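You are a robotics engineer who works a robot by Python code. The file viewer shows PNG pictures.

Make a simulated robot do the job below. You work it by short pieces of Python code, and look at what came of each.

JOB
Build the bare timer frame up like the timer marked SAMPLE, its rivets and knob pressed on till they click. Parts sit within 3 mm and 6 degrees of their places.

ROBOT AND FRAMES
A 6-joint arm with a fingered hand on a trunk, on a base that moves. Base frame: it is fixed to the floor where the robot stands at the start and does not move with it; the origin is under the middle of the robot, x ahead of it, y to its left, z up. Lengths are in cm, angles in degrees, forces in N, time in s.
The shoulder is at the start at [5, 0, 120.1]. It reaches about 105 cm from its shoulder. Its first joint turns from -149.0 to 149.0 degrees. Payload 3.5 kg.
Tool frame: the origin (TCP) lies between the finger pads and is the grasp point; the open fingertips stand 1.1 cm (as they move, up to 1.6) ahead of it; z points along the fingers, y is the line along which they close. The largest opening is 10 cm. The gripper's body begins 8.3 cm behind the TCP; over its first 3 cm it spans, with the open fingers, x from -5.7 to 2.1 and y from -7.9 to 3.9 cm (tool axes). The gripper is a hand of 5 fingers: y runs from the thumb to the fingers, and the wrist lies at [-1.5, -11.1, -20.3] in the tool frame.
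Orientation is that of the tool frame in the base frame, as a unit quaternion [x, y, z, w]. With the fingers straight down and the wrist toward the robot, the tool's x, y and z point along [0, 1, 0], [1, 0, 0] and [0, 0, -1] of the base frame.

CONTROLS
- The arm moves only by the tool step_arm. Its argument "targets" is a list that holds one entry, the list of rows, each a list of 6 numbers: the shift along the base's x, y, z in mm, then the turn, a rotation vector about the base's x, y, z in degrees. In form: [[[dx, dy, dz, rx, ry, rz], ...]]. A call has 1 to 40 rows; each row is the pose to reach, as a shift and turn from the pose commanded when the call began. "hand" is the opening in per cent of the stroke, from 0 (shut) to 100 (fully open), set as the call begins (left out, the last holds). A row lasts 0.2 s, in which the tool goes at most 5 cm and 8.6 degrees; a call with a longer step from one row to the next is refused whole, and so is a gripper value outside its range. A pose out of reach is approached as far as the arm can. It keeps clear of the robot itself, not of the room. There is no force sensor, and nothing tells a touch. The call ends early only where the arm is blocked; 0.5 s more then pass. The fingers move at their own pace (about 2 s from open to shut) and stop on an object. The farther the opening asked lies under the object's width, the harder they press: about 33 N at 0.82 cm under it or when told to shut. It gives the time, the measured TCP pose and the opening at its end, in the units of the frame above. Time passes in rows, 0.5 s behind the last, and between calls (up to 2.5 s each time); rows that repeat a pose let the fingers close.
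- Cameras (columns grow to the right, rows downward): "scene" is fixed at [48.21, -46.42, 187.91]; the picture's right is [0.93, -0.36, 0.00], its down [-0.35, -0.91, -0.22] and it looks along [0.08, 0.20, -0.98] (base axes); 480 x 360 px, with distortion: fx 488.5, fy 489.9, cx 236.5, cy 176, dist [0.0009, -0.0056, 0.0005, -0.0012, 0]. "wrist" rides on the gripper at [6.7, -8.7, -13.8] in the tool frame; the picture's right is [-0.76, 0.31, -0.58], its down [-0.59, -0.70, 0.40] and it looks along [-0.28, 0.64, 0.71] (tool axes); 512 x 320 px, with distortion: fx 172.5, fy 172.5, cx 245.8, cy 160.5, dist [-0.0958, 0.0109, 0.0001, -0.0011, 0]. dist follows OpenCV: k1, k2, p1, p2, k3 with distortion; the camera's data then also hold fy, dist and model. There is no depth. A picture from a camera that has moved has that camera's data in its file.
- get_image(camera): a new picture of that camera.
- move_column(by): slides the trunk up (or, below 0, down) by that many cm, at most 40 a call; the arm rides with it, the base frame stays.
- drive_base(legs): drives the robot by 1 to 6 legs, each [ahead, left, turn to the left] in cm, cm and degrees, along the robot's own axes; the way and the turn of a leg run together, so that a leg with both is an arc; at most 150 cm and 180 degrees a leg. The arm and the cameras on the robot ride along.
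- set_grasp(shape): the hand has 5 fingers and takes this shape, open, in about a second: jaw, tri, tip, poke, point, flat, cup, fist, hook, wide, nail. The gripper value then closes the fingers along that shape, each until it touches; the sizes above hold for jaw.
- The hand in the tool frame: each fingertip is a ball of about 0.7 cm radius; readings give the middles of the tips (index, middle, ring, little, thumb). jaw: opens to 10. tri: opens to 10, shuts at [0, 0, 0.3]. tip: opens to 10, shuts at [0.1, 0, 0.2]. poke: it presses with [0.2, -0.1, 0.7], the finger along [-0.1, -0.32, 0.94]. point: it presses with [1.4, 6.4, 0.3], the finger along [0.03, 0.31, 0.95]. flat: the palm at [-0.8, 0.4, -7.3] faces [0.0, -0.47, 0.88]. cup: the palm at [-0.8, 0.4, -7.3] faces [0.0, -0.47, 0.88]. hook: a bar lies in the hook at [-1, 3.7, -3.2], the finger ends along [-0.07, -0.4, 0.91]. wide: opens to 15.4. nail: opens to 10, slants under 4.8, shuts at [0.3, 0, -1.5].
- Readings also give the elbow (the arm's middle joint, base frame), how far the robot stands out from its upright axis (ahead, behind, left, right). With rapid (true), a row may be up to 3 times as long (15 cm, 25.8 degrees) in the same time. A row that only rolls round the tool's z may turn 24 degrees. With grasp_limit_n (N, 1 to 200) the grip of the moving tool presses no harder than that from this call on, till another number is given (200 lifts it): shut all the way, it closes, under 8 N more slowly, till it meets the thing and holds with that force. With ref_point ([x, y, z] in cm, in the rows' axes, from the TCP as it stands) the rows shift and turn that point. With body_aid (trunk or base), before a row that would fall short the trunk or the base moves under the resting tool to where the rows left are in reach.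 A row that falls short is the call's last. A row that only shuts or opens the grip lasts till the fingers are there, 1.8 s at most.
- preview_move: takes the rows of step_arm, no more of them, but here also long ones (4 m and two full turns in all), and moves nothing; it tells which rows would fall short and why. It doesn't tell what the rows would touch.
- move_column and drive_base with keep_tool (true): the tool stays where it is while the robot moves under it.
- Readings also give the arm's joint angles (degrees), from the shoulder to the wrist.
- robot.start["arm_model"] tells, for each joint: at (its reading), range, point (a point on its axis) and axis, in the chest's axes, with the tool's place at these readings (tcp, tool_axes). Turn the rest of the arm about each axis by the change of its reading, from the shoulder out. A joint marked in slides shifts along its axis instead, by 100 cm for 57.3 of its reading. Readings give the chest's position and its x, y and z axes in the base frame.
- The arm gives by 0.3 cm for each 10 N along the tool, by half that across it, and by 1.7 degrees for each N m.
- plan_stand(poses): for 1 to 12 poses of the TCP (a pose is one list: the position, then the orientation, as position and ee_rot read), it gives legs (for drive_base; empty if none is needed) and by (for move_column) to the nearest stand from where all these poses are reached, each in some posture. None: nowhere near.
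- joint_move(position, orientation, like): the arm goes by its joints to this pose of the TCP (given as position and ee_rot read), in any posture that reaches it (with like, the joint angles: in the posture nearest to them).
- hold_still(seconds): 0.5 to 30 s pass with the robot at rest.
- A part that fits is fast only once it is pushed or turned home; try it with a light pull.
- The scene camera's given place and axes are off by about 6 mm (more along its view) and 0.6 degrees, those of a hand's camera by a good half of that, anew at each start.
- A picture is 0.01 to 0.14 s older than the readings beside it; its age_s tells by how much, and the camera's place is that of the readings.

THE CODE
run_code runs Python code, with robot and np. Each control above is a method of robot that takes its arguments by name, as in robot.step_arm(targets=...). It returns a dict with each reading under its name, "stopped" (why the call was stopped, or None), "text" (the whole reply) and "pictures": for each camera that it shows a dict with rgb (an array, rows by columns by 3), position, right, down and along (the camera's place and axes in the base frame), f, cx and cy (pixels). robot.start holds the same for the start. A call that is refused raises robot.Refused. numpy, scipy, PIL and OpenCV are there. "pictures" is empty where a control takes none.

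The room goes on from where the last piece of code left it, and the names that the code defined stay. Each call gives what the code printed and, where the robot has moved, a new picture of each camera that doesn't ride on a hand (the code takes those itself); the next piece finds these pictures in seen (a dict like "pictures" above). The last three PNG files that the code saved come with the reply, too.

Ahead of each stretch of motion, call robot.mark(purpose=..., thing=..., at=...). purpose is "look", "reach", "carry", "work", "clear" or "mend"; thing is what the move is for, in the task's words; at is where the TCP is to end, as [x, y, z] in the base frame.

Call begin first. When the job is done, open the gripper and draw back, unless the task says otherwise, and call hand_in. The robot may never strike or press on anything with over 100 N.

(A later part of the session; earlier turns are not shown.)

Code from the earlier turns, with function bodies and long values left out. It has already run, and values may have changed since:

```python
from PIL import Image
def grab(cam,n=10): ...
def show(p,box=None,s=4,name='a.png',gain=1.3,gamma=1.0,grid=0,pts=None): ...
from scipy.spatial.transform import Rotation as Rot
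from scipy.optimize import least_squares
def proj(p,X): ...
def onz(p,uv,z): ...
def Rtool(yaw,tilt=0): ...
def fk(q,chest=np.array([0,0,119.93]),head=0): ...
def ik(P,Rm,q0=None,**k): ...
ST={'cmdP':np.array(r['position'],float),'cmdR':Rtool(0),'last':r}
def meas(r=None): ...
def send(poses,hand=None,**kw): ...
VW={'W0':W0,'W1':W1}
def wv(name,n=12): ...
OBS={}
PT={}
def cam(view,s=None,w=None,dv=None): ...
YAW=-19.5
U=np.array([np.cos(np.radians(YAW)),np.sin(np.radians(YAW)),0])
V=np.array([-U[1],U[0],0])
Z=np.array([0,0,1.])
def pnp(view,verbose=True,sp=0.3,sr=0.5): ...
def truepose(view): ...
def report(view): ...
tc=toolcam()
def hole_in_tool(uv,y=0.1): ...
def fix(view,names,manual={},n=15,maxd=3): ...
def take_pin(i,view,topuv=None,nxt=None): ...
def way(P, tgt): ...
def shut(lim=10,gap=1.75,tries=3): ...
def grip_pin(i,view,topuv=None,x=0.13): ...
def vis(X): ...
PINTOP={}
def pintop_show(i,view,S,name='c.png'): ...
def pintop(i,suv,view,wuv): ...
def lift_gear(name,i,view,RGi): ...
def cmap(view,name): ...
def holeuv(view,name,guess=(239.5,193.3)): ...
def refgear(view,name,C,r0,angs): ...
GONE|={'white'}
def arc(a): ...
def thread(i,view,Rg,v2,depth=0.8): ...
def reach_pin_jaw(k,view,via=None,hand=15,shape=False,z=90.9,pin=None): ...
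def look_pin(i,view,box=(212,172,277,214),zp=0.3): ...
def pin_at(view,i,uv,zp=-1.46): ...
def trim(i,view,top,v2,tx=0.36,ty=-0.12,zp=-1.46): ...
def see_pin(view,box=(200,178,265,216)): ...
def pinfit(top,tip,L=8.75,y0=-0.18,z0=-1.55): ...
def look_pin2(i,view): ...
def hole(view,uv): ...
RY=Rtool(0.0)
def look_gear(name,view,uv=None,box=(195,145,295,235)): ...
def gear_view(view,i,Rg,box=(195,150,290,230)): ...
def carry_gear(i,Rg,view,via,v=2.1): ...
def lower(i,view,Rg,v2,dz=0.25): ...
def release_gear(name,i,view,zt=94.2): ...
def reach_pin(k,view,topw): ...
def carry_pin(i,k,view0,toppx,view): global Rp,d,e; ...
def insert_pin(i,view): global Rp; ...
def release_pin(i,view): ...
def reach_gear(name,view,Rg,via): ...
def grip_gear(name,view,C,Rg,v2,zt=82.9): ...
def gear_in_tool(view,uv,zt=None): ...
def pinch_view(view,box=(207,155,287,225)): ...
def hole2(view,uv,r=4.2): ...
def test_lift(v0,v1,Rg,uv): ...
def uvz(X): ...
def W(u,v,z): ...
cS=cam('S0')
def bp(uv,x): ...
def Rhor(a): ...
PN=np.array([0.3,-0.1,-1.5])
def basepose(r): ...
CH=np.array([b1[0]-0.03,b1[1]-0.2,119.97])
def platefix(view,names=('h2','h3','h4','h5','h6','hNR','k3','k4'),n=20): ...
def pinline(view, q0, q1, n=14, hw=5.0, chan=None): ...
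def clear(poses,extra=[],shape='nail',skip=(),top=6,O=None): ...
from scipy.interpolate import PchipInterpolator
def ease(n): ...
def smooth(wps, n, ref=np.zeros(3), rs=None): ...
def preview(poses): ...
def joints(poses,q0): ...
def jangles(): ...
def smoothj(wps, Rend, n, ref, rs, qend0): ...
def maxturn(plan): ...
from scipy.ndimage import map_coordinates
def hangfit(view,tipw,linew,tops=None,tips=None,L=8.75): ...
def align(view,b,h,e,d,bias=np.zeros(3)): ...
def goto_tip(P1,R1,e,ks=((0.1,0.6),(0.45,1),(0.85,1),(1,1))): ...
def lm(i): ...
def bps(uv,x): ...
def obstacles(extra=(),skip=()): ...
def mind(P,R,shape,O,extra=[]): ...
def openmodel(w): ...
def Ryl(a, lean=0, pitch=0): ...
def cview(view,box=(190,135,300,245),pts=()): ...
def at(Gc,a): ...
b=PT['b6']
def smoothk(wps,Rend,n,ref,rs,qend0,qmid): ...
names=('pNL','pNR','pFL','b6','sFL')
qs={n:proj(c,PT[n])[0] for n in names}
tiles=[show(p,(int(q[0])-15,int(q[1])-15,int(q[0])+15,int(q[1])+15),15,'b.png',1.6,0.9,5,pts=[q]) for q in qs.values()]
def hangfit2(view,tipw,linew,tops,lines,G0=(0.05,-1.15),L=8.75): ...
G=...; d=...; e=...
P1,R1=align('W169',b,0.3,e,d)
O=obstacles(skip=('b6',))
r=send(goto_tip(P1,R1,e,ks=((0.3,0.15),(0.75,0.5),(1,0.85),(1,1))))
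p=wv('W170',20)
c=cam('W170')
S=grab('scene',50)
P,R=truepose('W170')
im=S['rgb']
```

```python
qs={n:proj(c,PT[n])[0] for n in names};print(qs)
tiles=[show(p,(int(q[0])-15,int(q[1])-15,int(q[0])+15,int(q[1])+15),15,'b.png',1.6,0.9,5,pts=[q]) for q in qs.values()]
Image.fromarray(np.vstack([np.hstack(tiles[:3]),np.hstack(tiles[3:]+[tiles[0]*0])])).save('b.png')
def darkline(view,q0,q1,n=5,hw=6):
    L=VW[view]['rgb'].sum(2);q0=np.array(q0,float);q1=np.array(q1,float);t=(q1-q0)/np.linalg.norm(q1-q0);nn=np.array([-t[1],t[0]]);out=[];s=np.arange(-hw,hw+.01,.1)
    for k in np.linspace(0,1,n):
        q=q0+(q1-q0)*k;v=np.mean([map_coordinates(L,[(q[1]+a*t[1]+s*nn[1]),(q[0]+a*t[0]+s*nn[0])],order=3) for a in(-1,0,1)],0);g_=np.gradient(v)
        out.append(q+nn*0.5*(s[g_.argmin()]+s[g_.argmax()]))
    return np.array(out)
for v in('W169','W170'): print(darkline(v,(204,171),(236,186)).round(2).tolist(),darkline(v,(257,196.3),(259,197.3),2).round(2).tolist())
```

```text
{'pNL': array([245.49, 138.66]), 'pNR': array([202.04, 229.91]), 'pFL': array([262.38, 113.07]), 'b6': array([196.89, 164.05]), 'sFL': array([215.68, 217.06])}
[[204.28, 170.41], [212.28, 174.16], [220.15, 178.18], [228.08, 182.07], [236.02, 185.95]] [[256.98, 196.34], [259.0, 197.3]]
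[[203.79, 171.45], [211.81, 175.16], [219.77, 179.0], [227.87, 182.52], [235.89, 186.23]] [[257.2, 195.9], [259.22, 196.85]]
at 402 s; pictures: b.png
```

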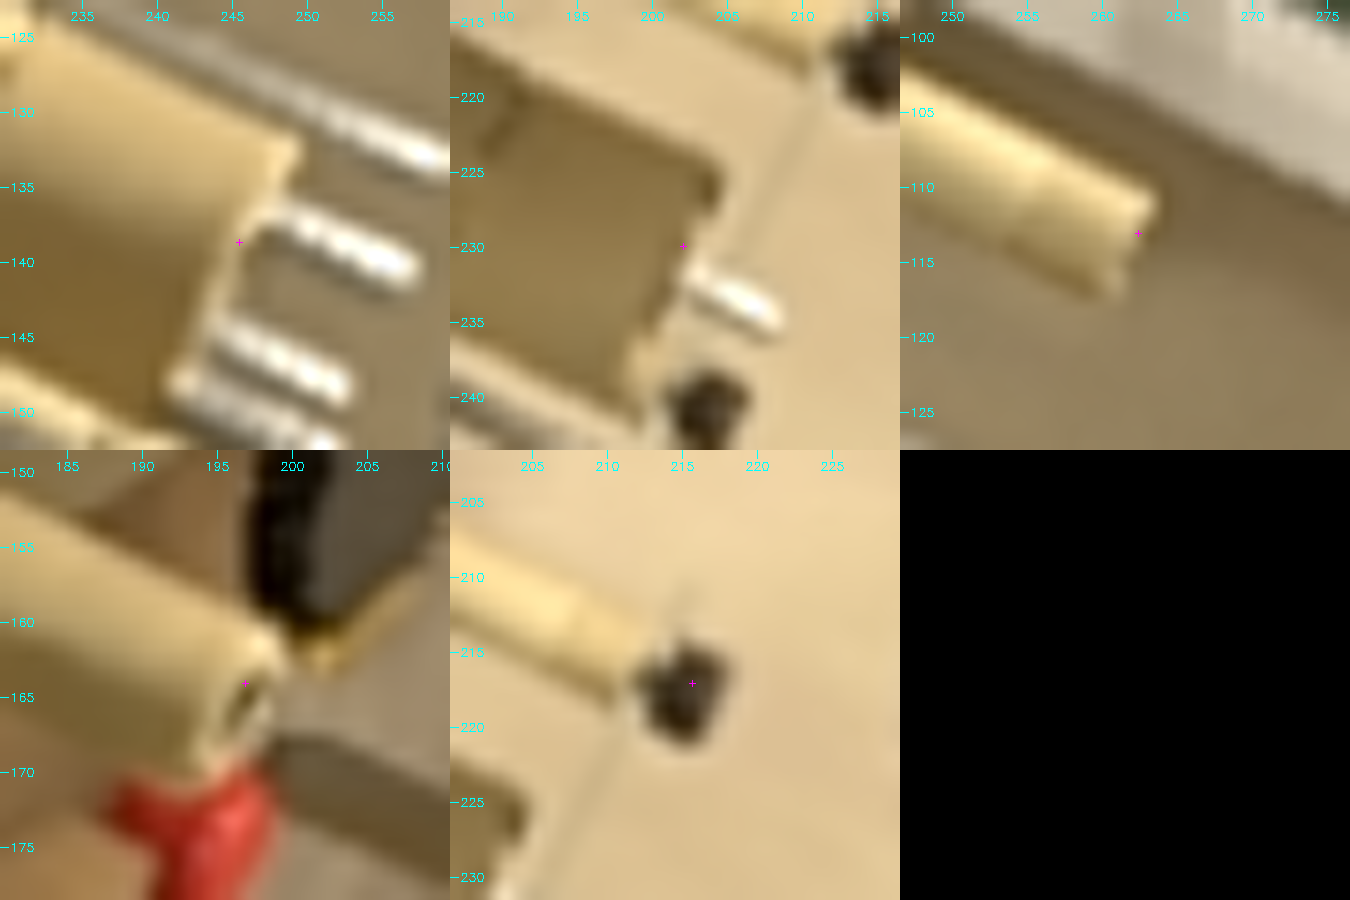

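```python
for n,q,s in (('pNL',(245.2,141.0),0.5),('pNR',(201.3,232.4),0.5),('pFL',(262.3,114.1),0.4),('b6',(196.4,165.5),0.4),('sFL',(215.0,217.7),0.5)): OBS[('W170',n)]=(np.array(q),s)
pnp('W170',sp=0.15,sr=0.2);P,R=report('W170');c=cam('W170')
G,d,e=hangfit2('W170',(198.0,168.8),[(211.8,175.16),(235.9,186.2),(258.2,196.4)],(249.6,130.4),[(249.5,132),(249.4,134)])
print('tip-bush',uvz(P+R@e-b),'dir',uvz(R@d)*57.3)
```

```text
W170 dv [-0.06  0.17 -0.04 -0.03 -0.11  0.05] sd [0.05 0.05 0.02 0.14 0.15 0.12] rms 0.16
{'pNL': (-0.0, -0.0), 'pNR': (0.1, -0.3), 'pFL': (-0.0, -0.2), 'b6': (-0.1, 0.2), 'sFL': (0.3, 0.2)}
W170 true [ 63.06 -19.7   93.87] true-cmd [0.17 0.08 0.16] rot [-0.03  0.44  0.3 ] read-cmd [ 0.06 -0.18  0.04]
G [ 0.35  0.02 -1.15] tilt y,z [-1.76 16.7 ] len 4.86 sh [-0.07  0.04] res [-0.2 -0.  -0.9  0.5  0.1 -0.   0.3 -0.1 -0.5  0.3  0.4  0.2 -0. ]
tip-bush [[ 0.03 -0.32  0.33]] dir [[ -0.    -3.44 -57.3 ]]
at 402 s; pictures: none, as the robot has not moved
```

```python
R1=Rot.from_rotvec(np.radians(2.2)*U).as_matrix()@ST['cmdR'];print(uvz(R1@ST['cmdR'].T@R@d)*57.3)
t1=ST['cmdP']+ST['cmdR']@e+W(-0.12,0.26,0);P1=t1-R1@e
rows=goto_tip(P1,R1,e,ks=((0.6,1),(1,1)))+[(P1-h*Z,R1) for h in (0.2,0.5,0.75)]
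r=send(rows);print(r['fingertips'])
p=wv('W171',20);c=cam('W171');S=grab('scene',50);VW['S171']=S
show(p,(175,140,270,215),12,'a.png',1.5,0.9,5,pts=np.r_[proj(c,[b]),proj(tc,[e,G,G-2*d])])
show(S,(232,120,262,155),24,'c.png',2.2,0.8,5,pts=proj(cS,[b,b+8.2*Z,b+6*Z]))
print(darkline('W171',(212,175),(236,186),3).round(2).tolist(),darkline('W171',(257,196.3),(259,197.3),2).round(2).tolist())
```

```text
[[ -0.    -1.72 -57.3 ]]
t 403.2 pos [ 62.91 -19.91  93.09] err [ 0.11 -0.24  0.1 ] rot [0.15 0.55 0.19] w 0.03 stopped None
[[0.61, 0.65, -1.72], [-0.77, -1.49, -4.56], [-2.25, -1.91, -5.28], [-3.12, -1.72, -6.09], [0.3, -0.77, -1.62]]
[[211.79, 175.45], [223.79, 180.95], [235.85, 186.32]] [[257.27, 195.76], [259.34, 196.63]]
at 403 s; pictures: scene, a.png, c.png
```

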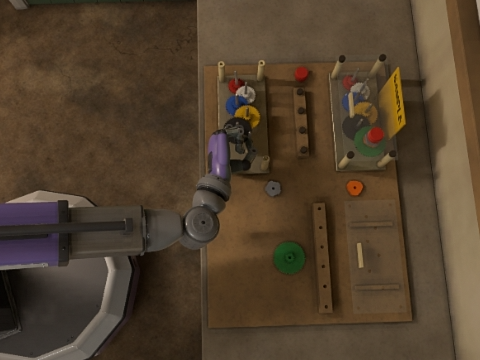

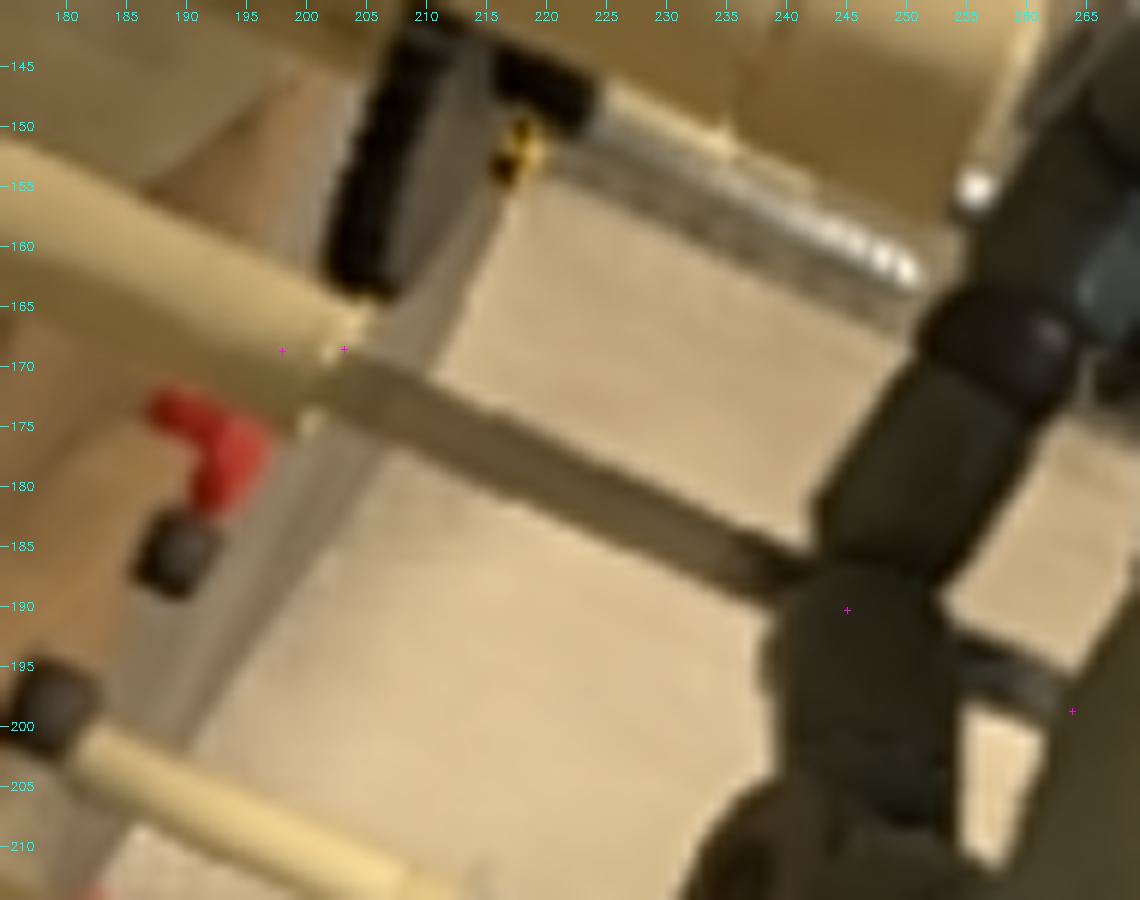

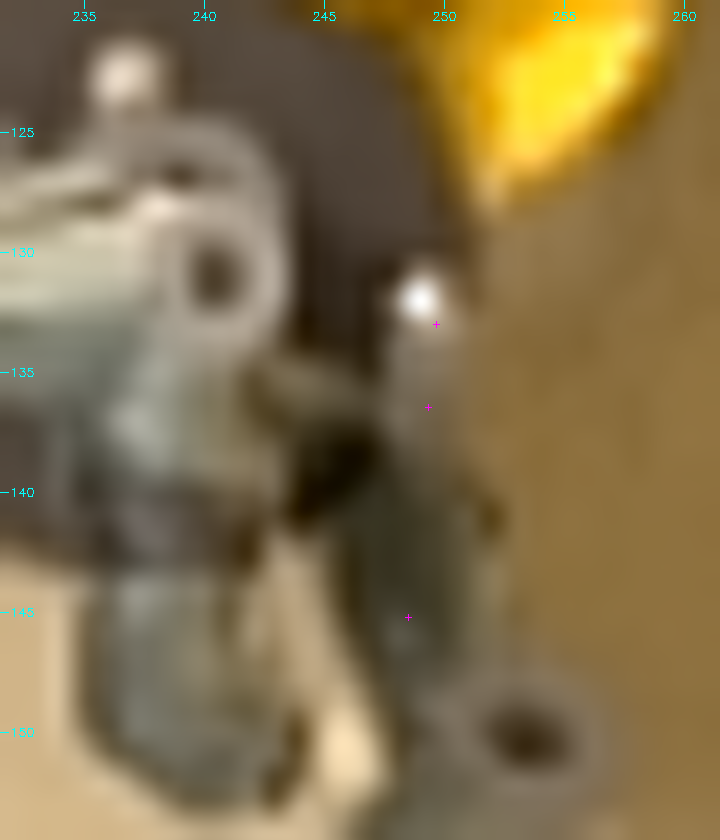

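```python
P1=ST['cmdP'].copy();R1=ST['cmdR']
r=send([(P1-h*Z+W(0.03,-0.06,0)*k,R1) for h,k in ((0.2,0.5),(0.6,1),(1.0,1),(1.2,1))]);print(r['fingertips'])
p=wv('W172',20);c=cam('W172');S=grab('scene',40)
show(p,(175,140,270,215),12,'a.png',1.5,0.9,5,pts=np.r_[proj(c,[b]),proj(tc,[e,G,G-2*d])])
show(S,(232,120,262,155),24,'c.png',2.2,0.8,5,pts=proj(cS,[b,b+7.0*Z]))
```

```text
t 404.5 pos [ 62.83 -19.86  91.87] err [ 0.02 -0.12  0.08] rot [0.15 0.64 0.19] w 0.03 stopped None
[[0.61, 0.65, -1.72], [-0.77, -1.49, -4.56], [-2.25, -1.91, -5.28], [-3.12, -1.72, -6.09], [0.3, -0.77, -1.62]]
at 405 s; pictures: scene, a.png, c.png
```

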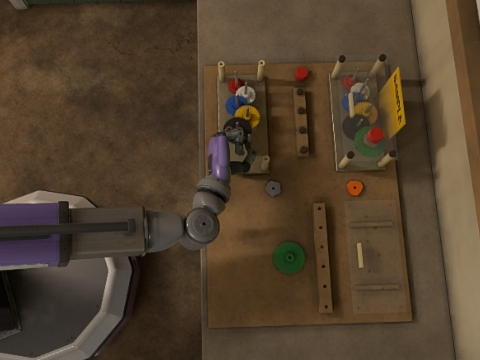

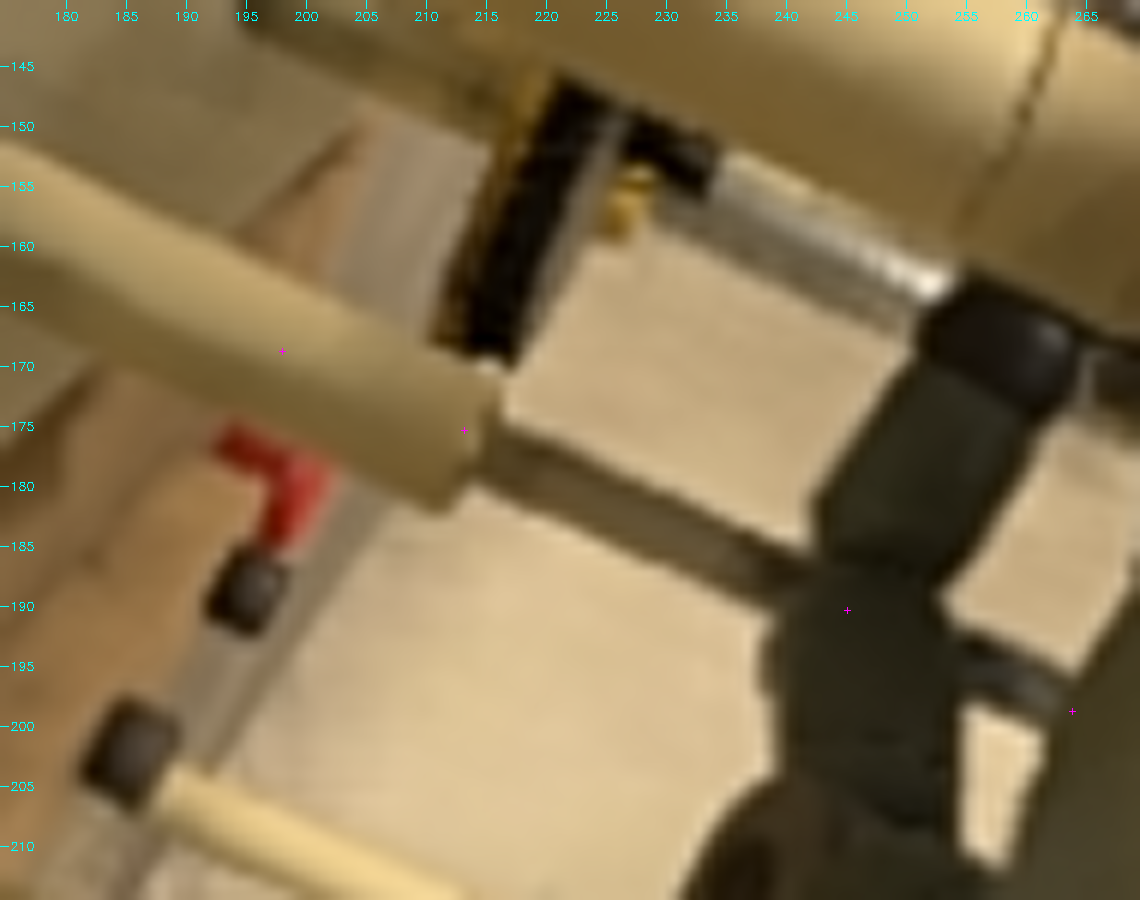

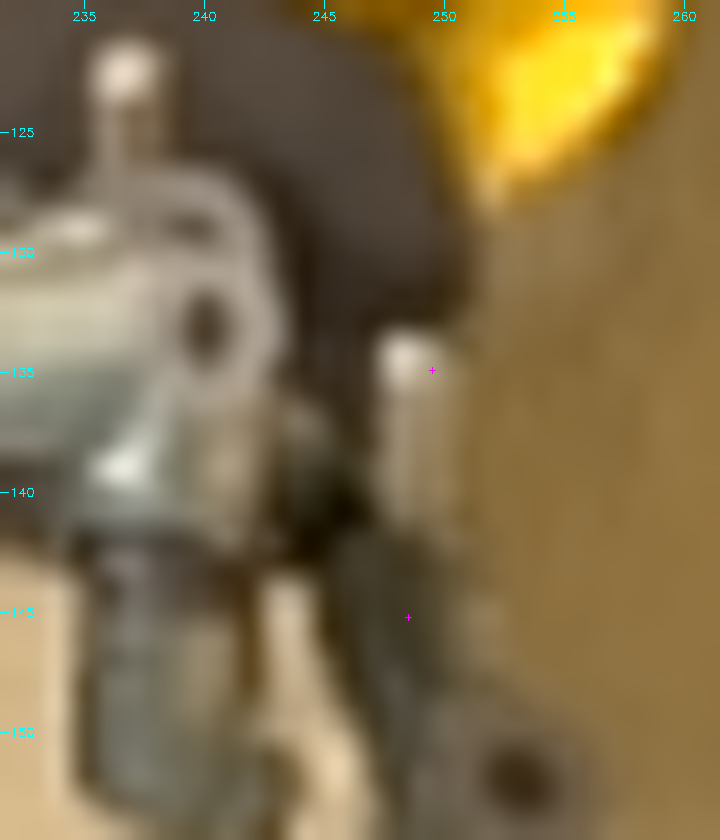

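```python
P1=ST['cmdP'].copy();R1=ST['cmdR']
robot.mark(purpose='clear',thing='axle pin 6',at=[float(x) for x in P1+4*Z])
r=send([(P1,R1),(P1,R1),(P1+0.3*Z,R1),(P1+1.4*Z,R1),(P1+2.8*Z,R1),(P1+3.6*Z,R1)],hand=12,grasp_limit_n=200);print(r['fingertips'])
GONE.add('b6')
p=wv('W173',20);c=cam('W173');S=grab('scene',20)
show(p,(130,110,270,220),9,'a.png',1.5,0.9,10,pts=proj(c,[b,b*[1,1,0]+93.05*Z,PT['t4'],PT['t5']]))
```

```text
t 406.9 pos [ 62.93 -20.    95.4 ] err [ 0.12 -0.26  0.01] rot [0.07 0.7  0.28] w 1.2 stopped None
[[0.24, 1.24, -1.52], [-0.79, -1.2, -3.3], [-2.45, -1.75, -4.11], [-3.22, -1.64, -4.88], [0.31, -1.35, -1.49]]
at 407 s; pictures: scene, a.png
```

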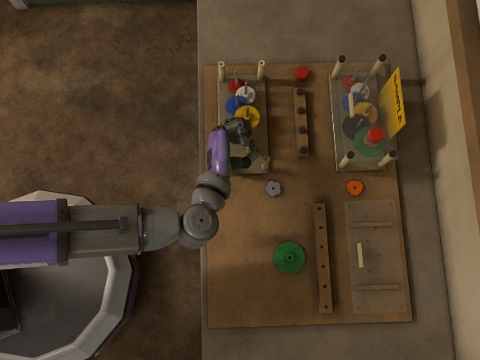

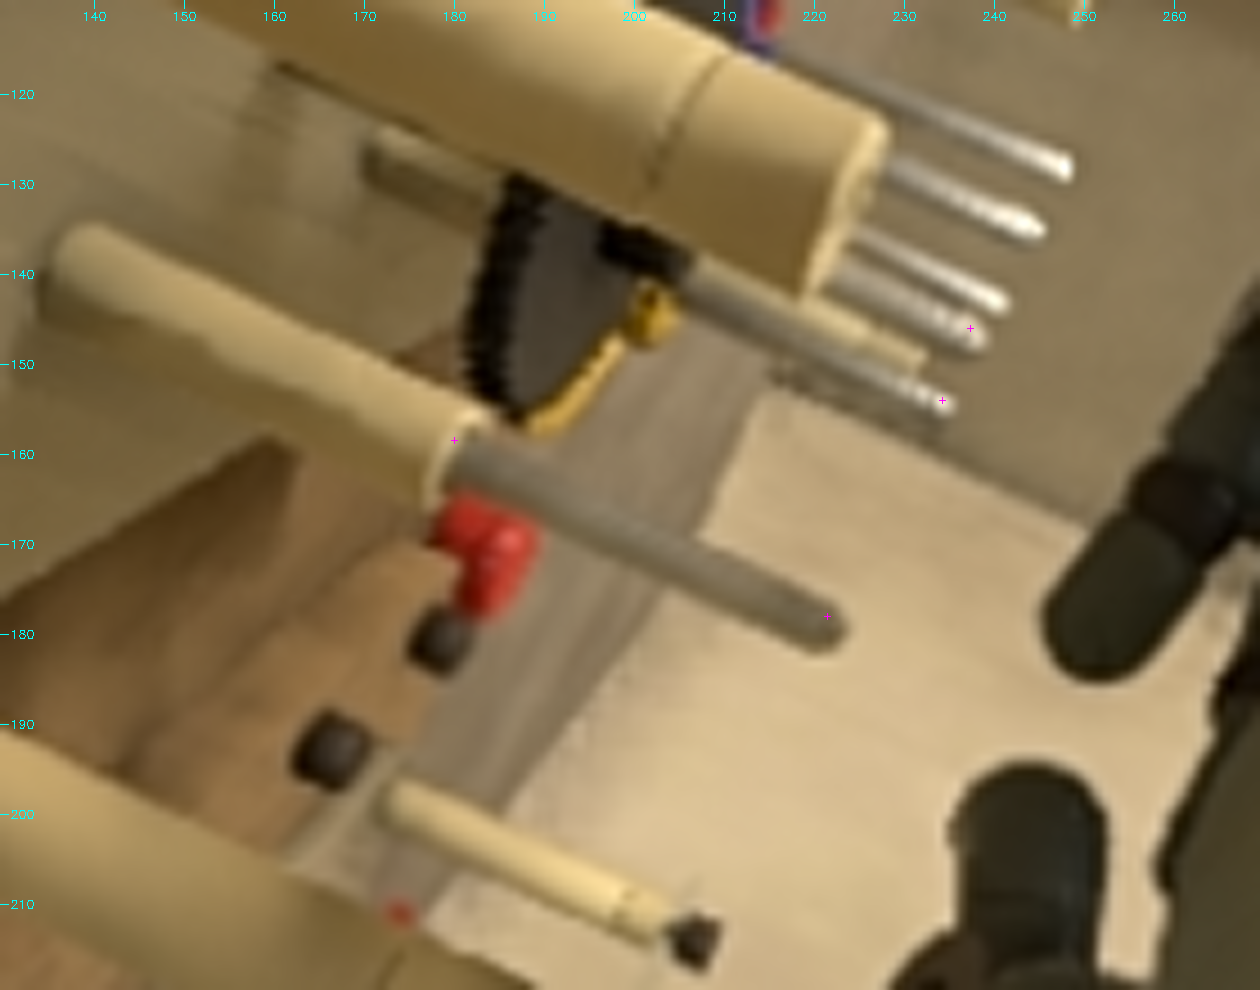

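```python
PINTOP[5]=PT['b6']*[1,1,0]+93.05*Z
O=obstacles(skip=('b6','pin6','black','blackP'))
for a in range(-60,70,10):
    Rr=Rtool(YAW+a);print(a,[['%.2f %s'%mind(PT['b6']+h*Z-Rr@np.array([0.27,-0.12,-0.31]),Rr,w,O) for w in('n15','n24')] for h in (0.25,)],['%.2f %s'%mind(PT['b6']+h*Z-Rr@np.array([0.27,-0.12,-0.55]),Rr,'n40',O) for h in (1.5,2.3)])
gh=np.array([PT['green'][0],PT['green'][1],84.4])-RY@np.array([0.30,-0.14,0])-np.array([0.1,-0.1,0]);Gh=gh+RY@PN
plan=smoothk([W(65.5,0.5,98),W(69.5,-10,98),Gh+4*Z+W(-0.3,1.0,0),Gh],RY,28,PN,[0.12,0.6,1,1],[10,80,0,10,-10,-45,10],(-45,-10))
clear(plan,shape='n24',top=8);preview(plan);print(joints(plan[::2],jangles()))
```

```text
-60 [['-1.13 pin5', '-0.90 pin5']] ['-0.94 pin5', '-0.94 pin5']
-50 [['-0.41 pin5', '-0.60 pin5']] ['-0.62 pin5', '-0.62 pin5']
-40 [['0.16 pin5', '0.02 pNR']] ['0.09 pin5', '0.09 pin5']
-30 [['0.68 pNR', '0.46 pNR']] ['0.57 pNR', '0.77 pin5']
-20 [['0.53 pNR', '0.30 pNR']] ['0.58 pNR', '1.13 pNR']
-10 [['0.05 pNR', '-0.19 pNR']] ['0.41 pNR', '1.16 pNR']
0 [['-0.19 pNR', '-0.35 pNR']] ['0.36 pNR', '1.14 pNR']
10 [['-0.06 pNR', '-0.09 pNR']] ['0.51 pNR', '1.23 pNR']
20 [['0.18 pNR', '0.03 pNR']] ['0.72 pNL', '0.80 pNL']
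30 [['0.18 pNR', '0.05 pNR']] ['0.39 pNL', '0.49 pNL']
40 [['0.44 pNR', '0.42 pNR']] ['0.46 pNL', '0.56 pNL']
50 [['0.86 pNR', '0.61 pNR']] ['0.91 pNL', '0.98 pNL']
60 [['0.83 pNR', '0.59 pNR']] ['1.25 pNR', '1.62 pNL']
max turn 9.0
[('greenP', (0.77, 27, (0.2, -2.0, -1.5))), ('green', (1.29, 27, (0.2, -2.0, -1.5))), ('tray', (1.82, 27, (0.2, -2.0, -1.5))), ('prack', (2.2, 27, (0.6, 3.9, -3.7))), ('pin6', (2.32, 0, (0.3, 2.0, -1.4))), ('pin5', (2.39, 0, (0.4, 3.0, -2.4))), ('table', (2.72, 27, (0.2, -2.0, -1.5))), ('pNR', (3.31, 0, (0.0, -4.0, -2.0)))]
every row is in reach
fingertips at the last pose, as now bent (base frame): [[62.8, -44.4, 85.9], [60.3, -45.5, 87.7], [59.8, -47.1, 88.5], [59.9, -48.0, 89.3], [60.1, -44.4, 85.9]]
[[ 16.  72.   5. -94.  60.  -2.]
 [ 15.  71.   4. -85.  55.  -4.]
 [ 13.  69.   3. -68.  45.  -6.]
 [ 11.  69.   2. -54.  32.  -9.]
 [  9.  71.   2. -46.  17. -10.]
 [  8.  75.   2. -45.   1. -10.]
 [  8.  78.   3. -45. -13. -10.]
 [  8.  80.   4. -38. -24. -13.]
 [ 12.  82.   5. -21. -35. -19.]
 [ 18.  82.   7.   0. -42. -27.]
 [ 23.  81.   8.  16. -46. -32.]
 [ 25.  79.   9.  20. -47. -34.]
 [ 25.  77.   9.  21. -45. -36.]
 [ 25.  76.  10.  22. -44. -37.]]
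at 407 s; pictures: scene
```

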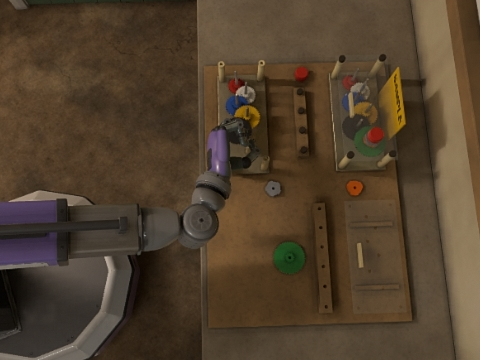

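```python
Rg=Rtool(YAW+55)
gh=np.array([PT['green'][0],PT['green'][1],84.4])-Rg@np.array([0.30,-0.14,0])-np.array([0.1,-0.1,0]);Gh=gh+Rg@PN
print(ik(gh,Rg,q0=[20,80,0,10,30,-45,-50],chest=CH))
for qm in ((-60,-10),(-40,-30),(-75,0)):
    plan=smoothk([W(65.5,0.5,98),W(69.5,-10,98),Gh+4*Z+W(-0.3,1.0,0),Gh],Rg,32,PN,[0.14,0.56,0.97,1],[20,80,0,10,30,-45,-50],qm)
    print(qm,np.round(np.sum([np.degrees(Rot.from_matrix(b_[1]@a_[1].T).magnitude()) for a_,b_ in zip(plan,plan[1:])])))
plan=smoothk([W(65.5,0.5,98),W(69.5,-10,98),Gh+4*Z+W(-0.3,1.0,0),Gh],Rg,32,PN,[0.14,0.56,0.97,1],[20,80,0,10,30,-45,-50],(-40,-35))
clear(plan,shape='n24',top=8);preview(plan);print(joints(plan[::2],jangles()))
print(np.degrees(Rot.from_matrix(Rg@ST['cmdR'].T).magnitude()))
plan2=smooth(([W(65.5,0.5,98),W(69.5,-10,98),Gh+4*Z+W(-0.3,1.0,0),Gh],Rg),24,PN,[0.14,0.56,1,1]);preview(plan2);print(joints(plan2[::2],jangles()))
```

```text
(array([ 28.77,  77.37,   0.  ,  12.6 ,  36.94, -64.56, -76.77]), np.float64(3.552713678800501e-14))
max turn 7.7
(-60, -10) 157.0
max turn 7.7
(-40, -30) 151.0
max turn 8.5
(-75, 0) 164.0
max turn 7.4
[('greenP', (0.72, 31, (0.2, -2.0, -1.5))), ('green', (1.29, 31, (0.2, -2.0, -1.5))), ('tray', (1.82, 31, (0.2, -2.0, -1.5))), ('prack', (1.93, 31, (-2.6, 2.4, -3.5))), ('pin6', (2.3, 0, (0.3, 2.0, -1.4))), ('pin5', (2.35, 0, (0.4, 3.0, -2.4))), ('table', (2.72, 31, (0.2, -2.0, -1.5))), ('pNR', (3.3, 0, (0.0, -4.0, -2.0)))]
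every row is in reach
fingertips at the last pose, as now bent (base frame): [[62.6, -43.6, 85.9], [61.2, -45.9, 87.7], [61.7, -47.5, 88.5], [62.3, -48.2, 89.3], [60.4, -45.1, 85.9]]
[[ 16.  72.   5. -94.  60.  -3.]
 [ 15.  70.   4. -82.  54. -10.]
 [ 12.  68.   3. -64.  44. -21.]
 [  9.  68.   2. -50.  33. -29.]
 [  8.  69.   2. -42.  21. -34.]
 [  8.  72.   2. -40.   9. -35.]
 [  7.  76.   2. -40.  -6. -35.]
 [  7.  78.   3. -39. -17. -35.]
 [  7.  81.   4. -33. -29. -39.]
 [ 10.  83.   6. -21. -40. -45.]
 [ 15.  84.   8.  -4. -50. -54.]
 [ 21.  84.  10.  13. -57. -64.]
 [ 25.  82.  11.  26. -61. -71.]
 [ 27.  80.  12.  32. -63. -74.]
 [ 28.  78.  12.  36. -64. -76.]
 [ 29.  77.  13.  37. -65. -77.]]
93.54706139518275
max step 1.97 max turn 6.8
every row is in reach
fingertips at the last pose, as now bent (base frame): [[62.6, -43.6, 85.9], [61.2, -45.9, 87.7], [61.7, -47.5, 88.5], [62.3, -48.2, 89.3], [60.4, -45.1, 85.9]]
[[  16.   73.    5.  -96.   60.   -1.]
 [  15.   75.    5.  -99.   58.    9.]
 [  16.   77.    5. -105.   54.   24.]
 [  18.   79.    5. -112.   54.   39.]
 [  20.   81.    6. -119.   55.   53.]
 [  22.   83.    7. -126.   57.   67.]
 [  24.   84.    8. -133.   60.   81.]
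 [  25.   83.    9. -139.   63.   94.]
 [  27.   82.   11. -143.   66.  104.]
 [  28.   81.   12. -144.   67.  106.]
 [  29.   79.   12. -143.   65.  104.]
 [  29.   78.   13. -143.   65.  103.]]
at 407 s; pictures: scene
```

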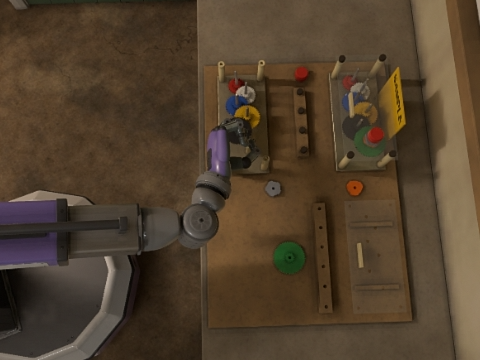

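```python
plan=smoothk([W(65.5,0.5,98),W(69.5,-10,98),Gh+4*Z+W(-0.3,1.0,0),Gh],Rg,30,PN,[0.14,0.56,0.97,1],[20,80,0,10,30,-45,-50],(-40,-35))
preview(plan);assert maxturn(plan)<8.5
robot.mark(purpose='reach',thing='green gear',at=[float(x) for x in gh-1.35*Z])
r=send(plan,hand=24,grasp_limit_n=200);print(r['fingertips'],jangles())
P,R=fix('W174',[n for n in ['gray','orange','r4','r3','sNL','sNR','k0','k1','k2','pNL','pNR'] if vis(PT[n])],n=20)
c=cam('W174');p=VW['W174'];q=hole2('W174',proj(c,PT['green'])[0]);C=onz(c,[q],84.73)[0];print(q,C,'in tool',R.T@(C-P))
show(p,(190,140,300,240),10,'b.png',1.8,0.85,5,pts=np.r_[[q],proj(tc,p['tips'][[0,1,4]])])
S=grab('scene',30);VW['S174']=S;show(S,(222,60,275,165),10,'c.png',1.5,0.9,5,pts=proj(cS,[PT['b%d'%i]*[1,1,0]+92.96*Z for i in range(1,7)]))
```

```text
max turn 7.9
every row is in reach
fingertips at the last pose, as now bent (base frame): [[62.6, -43.6, 85.9], [61.2, -45.9, 87.7], [61.7, -47.5, 88.5], [62.3, -48.2, 89.3], [60.4, -45.1, 85.9]]
t 410.0 pos [ 63.14 -31.07  97.71] err [ 1.55 13.31 13.31] rot [-51.34 -45.18   5.23] w 2.32 stopped None
[[0.16, 1.93, -1.46], [-0.79, -1.2, -3.3], [-2.45, -1.75, -4.11], [-3.22, -1.64, -4.88], [0.26, -2.05, -1.54]] [  7.5  74.1   0.    1.6 -52.3   0.6 -22.3]
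W174 dv [-0.03  0.09 -0.01  0.02 -0.05  0.05] sd [0.07 0.04 0.05 0.1  0.1  0.09] rms 0.92
{'gray': (-0.2, -0.1), 'orange': (0.2, -0.3), 'r4': (-0.9, 2.8), 'r3': (0.8, -0.1), 'sNL': (0.6, 0.1), 'sNR': (0.4, -0.1)}
W174 true [ 63.27 -30.99  97.79] true-cmd [ 1.68 13.39 13.39] rot [-51.41 -45.2    5.34] read-cmd [ 1.55 13.31 13.31]
[ 84.75 263.31] [ 61.3  -44.19  84.73] in tool [  8.65 -11.07  12.29]
at 410 s; pictures: scene, b.png, c.png
```

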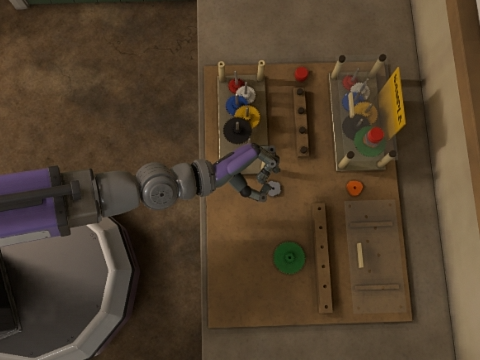

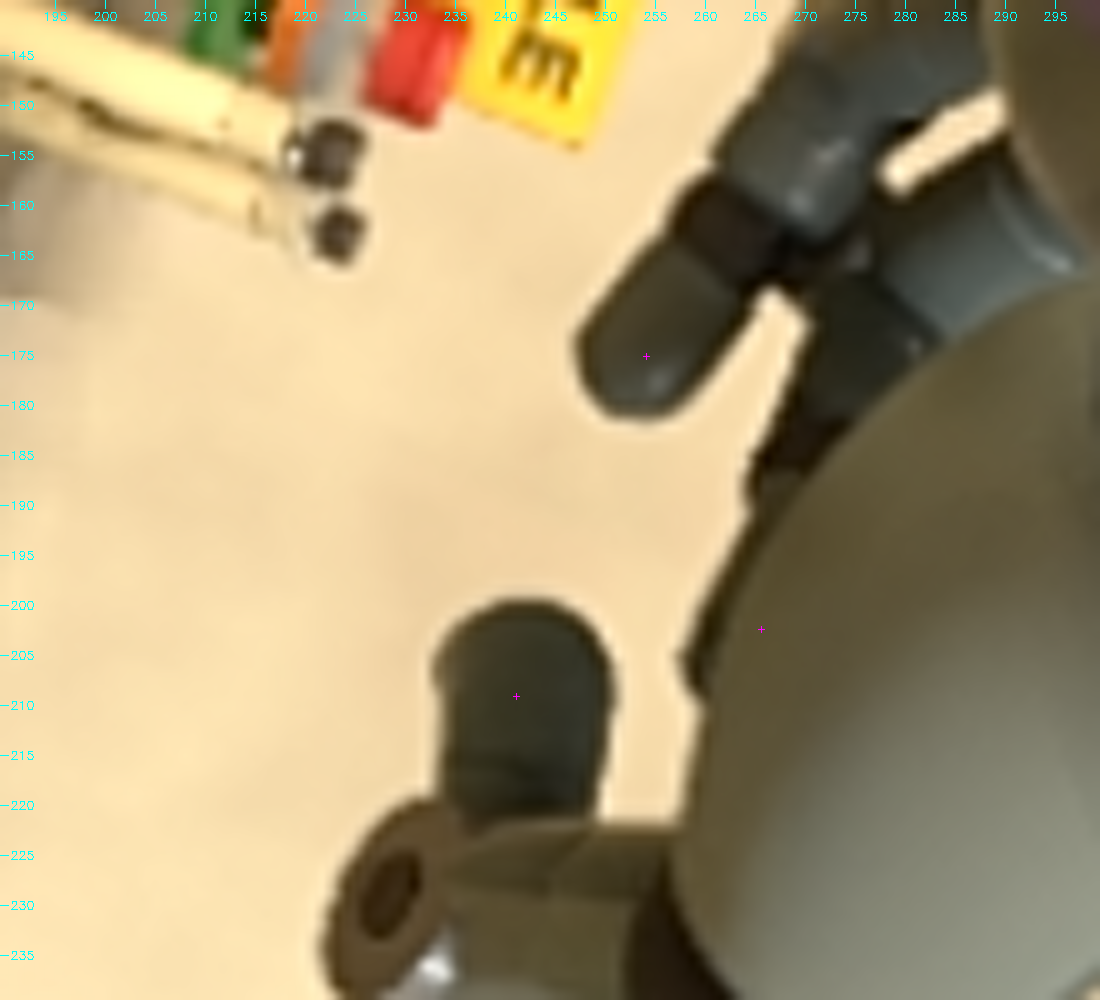

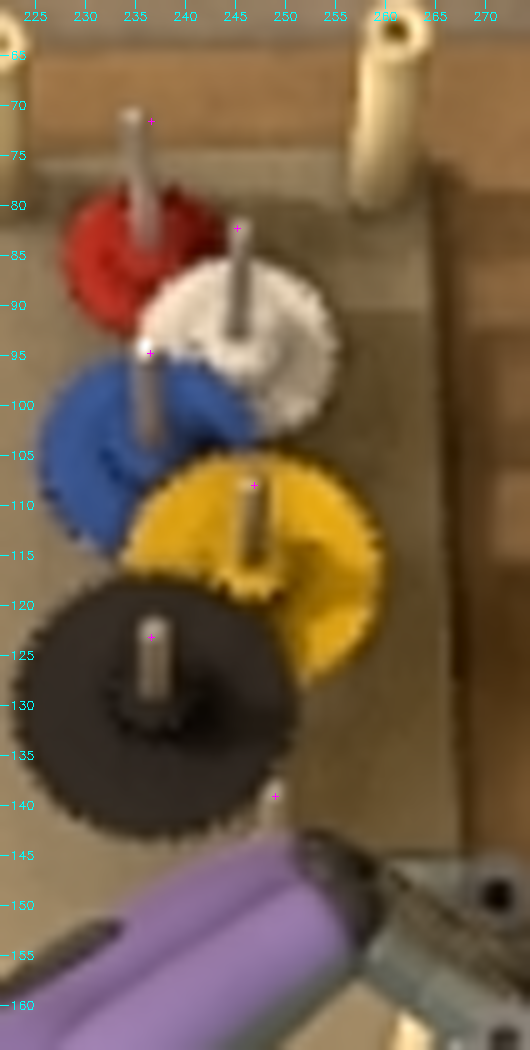

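```python
print(ST['last']['text'])
Pm_,Rm_=meas(ST['last'])
for j,(P_,R_) in enumerate(plan[8:14]): print(j+9,(Pm_-P_).round(2),np.degrees(Rot.from_matrix(Rm_@R_.T).as_rotvec()).round(2))
```

```text
time_s: 410.0
position: [63.14, -31.07, 97.71]
ee_rot: [0.34, 0.754, -0.205, 0.523]
grip_width: 2.32
shape: nail
fingertips: [[0.16, 1.93, -1.46], [-0.79, -1.2, -3.3], [-2.45, -1.75, -4.11], [-3.22, -1.64, -4.88], [0.26, -2.05, -1.54]]
joint angles: [7.5, 74.1, 0.0, 1.6, -52.3, 0.6, -22.3]
elbow: [32.52, -24.63, 108.88]
out of reach, approached as far as the arm can: row 12 (row 12: the arm can't take that pose from this posture; short by 0.8 cm and 3.0 degrees)
joints allow a turn about the tool's z of: [0.0, 0.0]
trunk travel left (down, up): [-69.6, 1.4]
robot x, y, heading: [-11.45, -19.07, 0.1]
stands out: [76.5, 34.0, 32.0, 31.9]
chest position: [-11.18, -19.19, 120.11]
chest axes: [[1.0, -0.0018, -0.0007], [0.0018, 1.0, -0.0005], [0.0007, 0.0005, 1.0]]
9 [-0.27 -4.09 -0.2 ] [ -1.4    9.44 -10.52]
10 [-0.23 -2.55 -0.13] [-0.73  5.83 -6.43]
11 [-0.17 -1.   -0.06] [ 0.17  1.7  -2.19]
12 [-0.09  0.5   0.01] [ 0.97 -2.59  2.2 ]
13 [0.01 1.89 0.07] [ 1.58 -6.48  6.24]
14 [0.1  3.11 0.13] [ 1.72 -9.86  9.8 ]
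at 410 s; pictures: none, as the robot has not moved
```

```python
q0=jangles();Pf,Rf=fk(q0,chest=CH);print(Pf-Pm_,np.degrees(Rot.from_matrix(Rf@Rm_.T).as_rotvec()))
ST['cmdP']=Pm_-np.array([0.1,-0.2,0.0]);ST['cmdR']=Rm_
qb,_=ik(gh+5*Z,Rg,q0=[28,80,0,12,37,-65,-77],chest=CH)
Q=np.array([q0[4:],[q0[4],-15,q0[6]],qb[4:]]);t=np.r_[0,np.cumsum(np.linalg.norm(np.diff(Q,axis=0)*[0.6,1,0.6],axis=1))];fq=PchipInterpolator(t/t[-1],Q)
G0=ST['cmdP']+ST['cmdR']@PN;Ps=np.array([G0,W(71.5,-16,96.5),Gh+5*Z+W(-0.2,0.6,0),Gh]);f=PchipInterpolator([0,0.4,0.78,1],Ps)
plan=[];q=q0.copy();n=20
xs=np.r_[np.linspace(0.055,0.78,15),0.84,0.9,0.95,0.985,1]
for x in xs:
    k=min(x/0.78,1);X=f(x)
    if k<1:
        q[4:]=fq(k)
        def g_(a):
            qq=q.copy();qq[[0,1,3]]=a;p_,R_=fk(qq,chest=CH);return p_+R_@PN-X
        q[[0,1,3]]=least_squares(g_,q[[0,1,3]]).x;Rr=Rot.from_matrix(fk(q,chest=CH)[1]).as_matrix()
    else: Rr=Rg
    plan.append((X-Rr@PN,Rr))
print(maxturn(plan));clear(plan,shape='n24');preview(plan)
```

```text
[-0.23  0.11 -0.03] [-0.08  0.11  0.11]
10.586155877586673
[('greenP', (0.72, 19, (0.2, -2.0, -1.5))), ('green', (1.29, 19, (0.2, -2.0, -1.5))), ('tray', (1.82, 19, (0.2, -2.0, -1.5))), ('prack', (1.93, 19, (-2.6, 2.4, -3.5))), ('table', (2.72, 19, (0.2, -2.0, -1.5))), ('pNR', (6.03, 0, (0.6, 3.9, -3.7)))]
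every row is in reach
fingertips at the last pose, as now bent (base frame): [[63.2, -43.2, 85.7], [61.3, -45.9, 87.6], [61.8, -47.5, 88.4], [62.4, -48.2, 89.2], [60.0, -45.5, 85.8]]
at 410 s; pictures: scene
```

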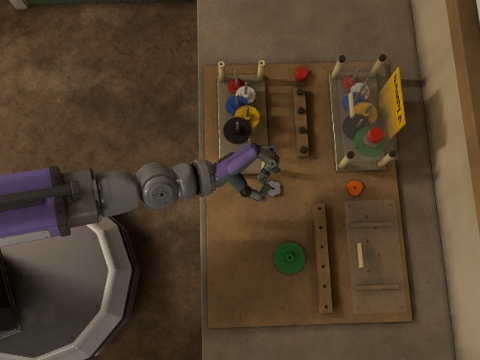

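```python
plan=[];q=q0.copy()
xs=np.r_[np.linspace(0.045,0.78,19),0.84,0.9,0.95,0.985,1]
for x in xs:
    k=min(x/0.78,1);X=f(x)
    if k<1-1e-9:
        q[4:]=fq(k)
        q[[0,1,3]]=least_squares(g_,q[[0,1,3]]).x;Rr=Rot.from_matrix(fk(q,chest=CH)[1]).as_matrix()
    else: Rr=Rg
    plan.append((X-Rr@PN,Rr))
print(maxturn(plan));preview(plan);assert maxturn(plan)<8.55
r=send(plan);print(r['fingertips'],jangles())
P,R=fix('W175',[n for n in ['gray','orange','r4','r3','sNL','sNR','k0','k1','k2','pNL','pNR'] if vis(PT[n])],n=20)
c=cam('W175');p=VW['W175'];q=hole2('W175',proj(c,PT['green'])[0]);C=onz(c,[q],84.73)[0];print(q,C,'in tool',R.T@(C-P))
show(p,(190,140,300,240),10,'b.png',1.8,0.85,5,pts=np.r_[[q],proj(tc,p['tips'][[0,1,4]])])
S=grab('scene',30);VW['S175']=S;show(S,(222,60,275,165),10,'c.png',1.5,0.9,5,pts=proj(cS,[PT['b%d'%i]*[1,1,0]+92.96*Z for i in range(1,7)]))
```

```text
8.410866930929648
every row is in reach
fingertips at the last pose, as now bent (base frame): [[63.2, -43.2, 85.7], [61.3, -45.9, 87.6], [61.8, -47.5, 88.4], [62.4, -48.2, 89.2], [60.0, -45.5, 85.8]]
t 415.1 pos [ 61.75 -44.52  84.31] err [ 0.16 -0.14 -0.09] rot [ 0.05  0.1  -0.01] w 2.32 stopped None
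[[0.16, 1.93, -1.46], [-0.79, -1.2, -3.3], [-2.45, -1.75, -4.11], [-3.22, -1.64, -4.88], [0.26, -2.05, -1.54]] [ 28.9  77.4   0.   12.7  36.9 -64.8 -76.8]
W175 dv [-0.01  0.08  0.16  0.06  0.01  0.01] sd [0.06 0.05 0.05 0.1  0.09 0.09] rms 0.44
{'gray': (0.1, -0.1), 'orange': (0.0, 0.5), 'r4': (-0.1, -0.8), 'r3': (0.2, -0.8), 'sNL': (-0.1, -0.5), 'sNR': (-0.6, 0.1)}
W175 true [ 61.75 -44.61  84.51] true-cmd [ 0.15 -0.23  0.11] rot [0.06 0.08 0.21] read-cmd [ 0.16 -0.14 -0.09]
[239.01 194.66] [ 61.39 -44.43  84.73] in tool [ 0.36 -0.18 -0.22]
at 415 s; pictures: scene, b.png, c.png
```

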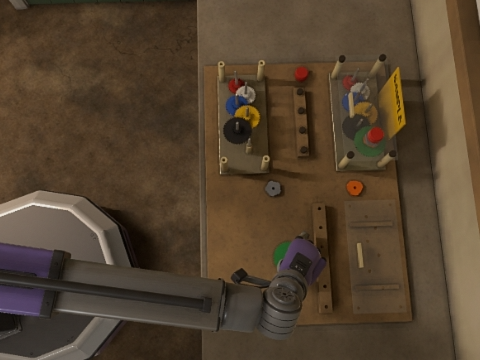

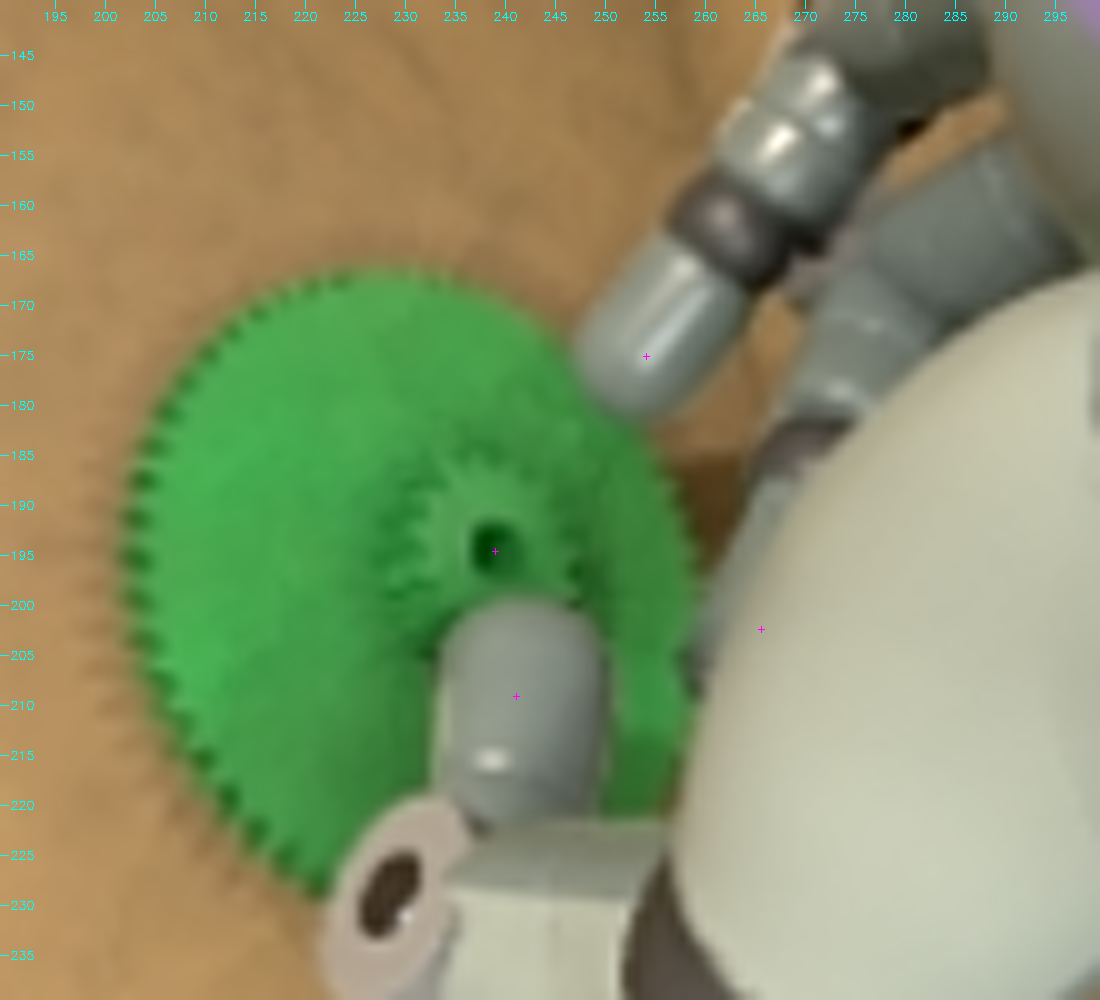

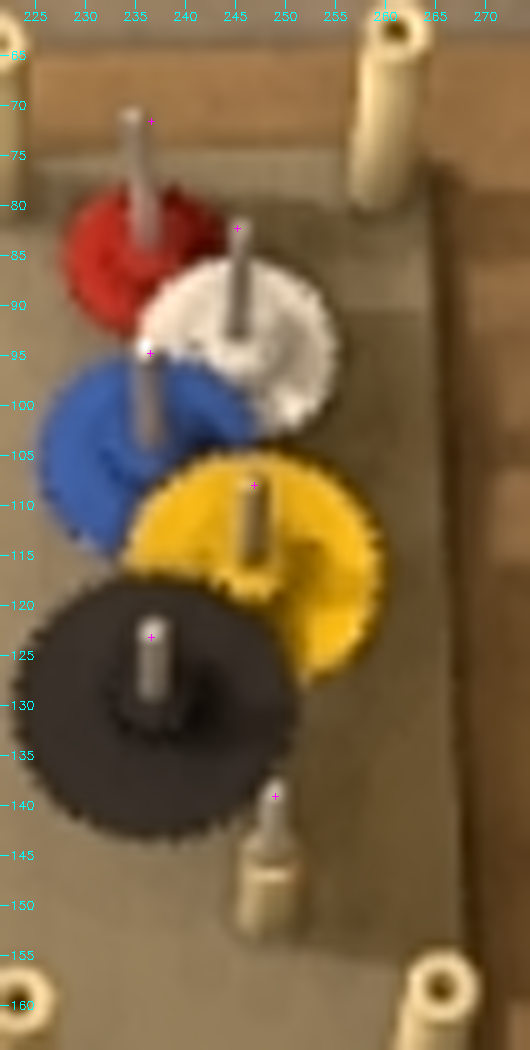

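```python
Pg=ST['cmdP']+Rg@np.array([0.10,-0.06,0]);Pg[2]=82.97
r=send([(Pg+h*Z,Rg) for h in (1.1,0.55,0.15,0)]);print(r['fingertips'])
p=wv('W176',25);q=hole2('W176',(248,191));print(q,hole_in_tool(q,-0.14))
show(p,(207,155,287,225),13,'b.png',1.8,0.85,5,pts=[q,(248.3,191.3)])
```

```text
t 416.2 pos [ 61.79 -44.6   83.03] err [ 0.3  -0.27  0.06] rot [ 0.05  0.1  -0.01] w 2.32 stopped None
[[0.16, 1.93, -1.46], [-0.79, -1.2, -3.3], [-2.45, -1.75, -4.11], [-3.22, -1.64, -4.88], [0.26, -2.05, -1.54]]
[247.97 191.47] [ 0.22 -0.14 -1.52]
at 416 s; pictures: scene, b.png
```

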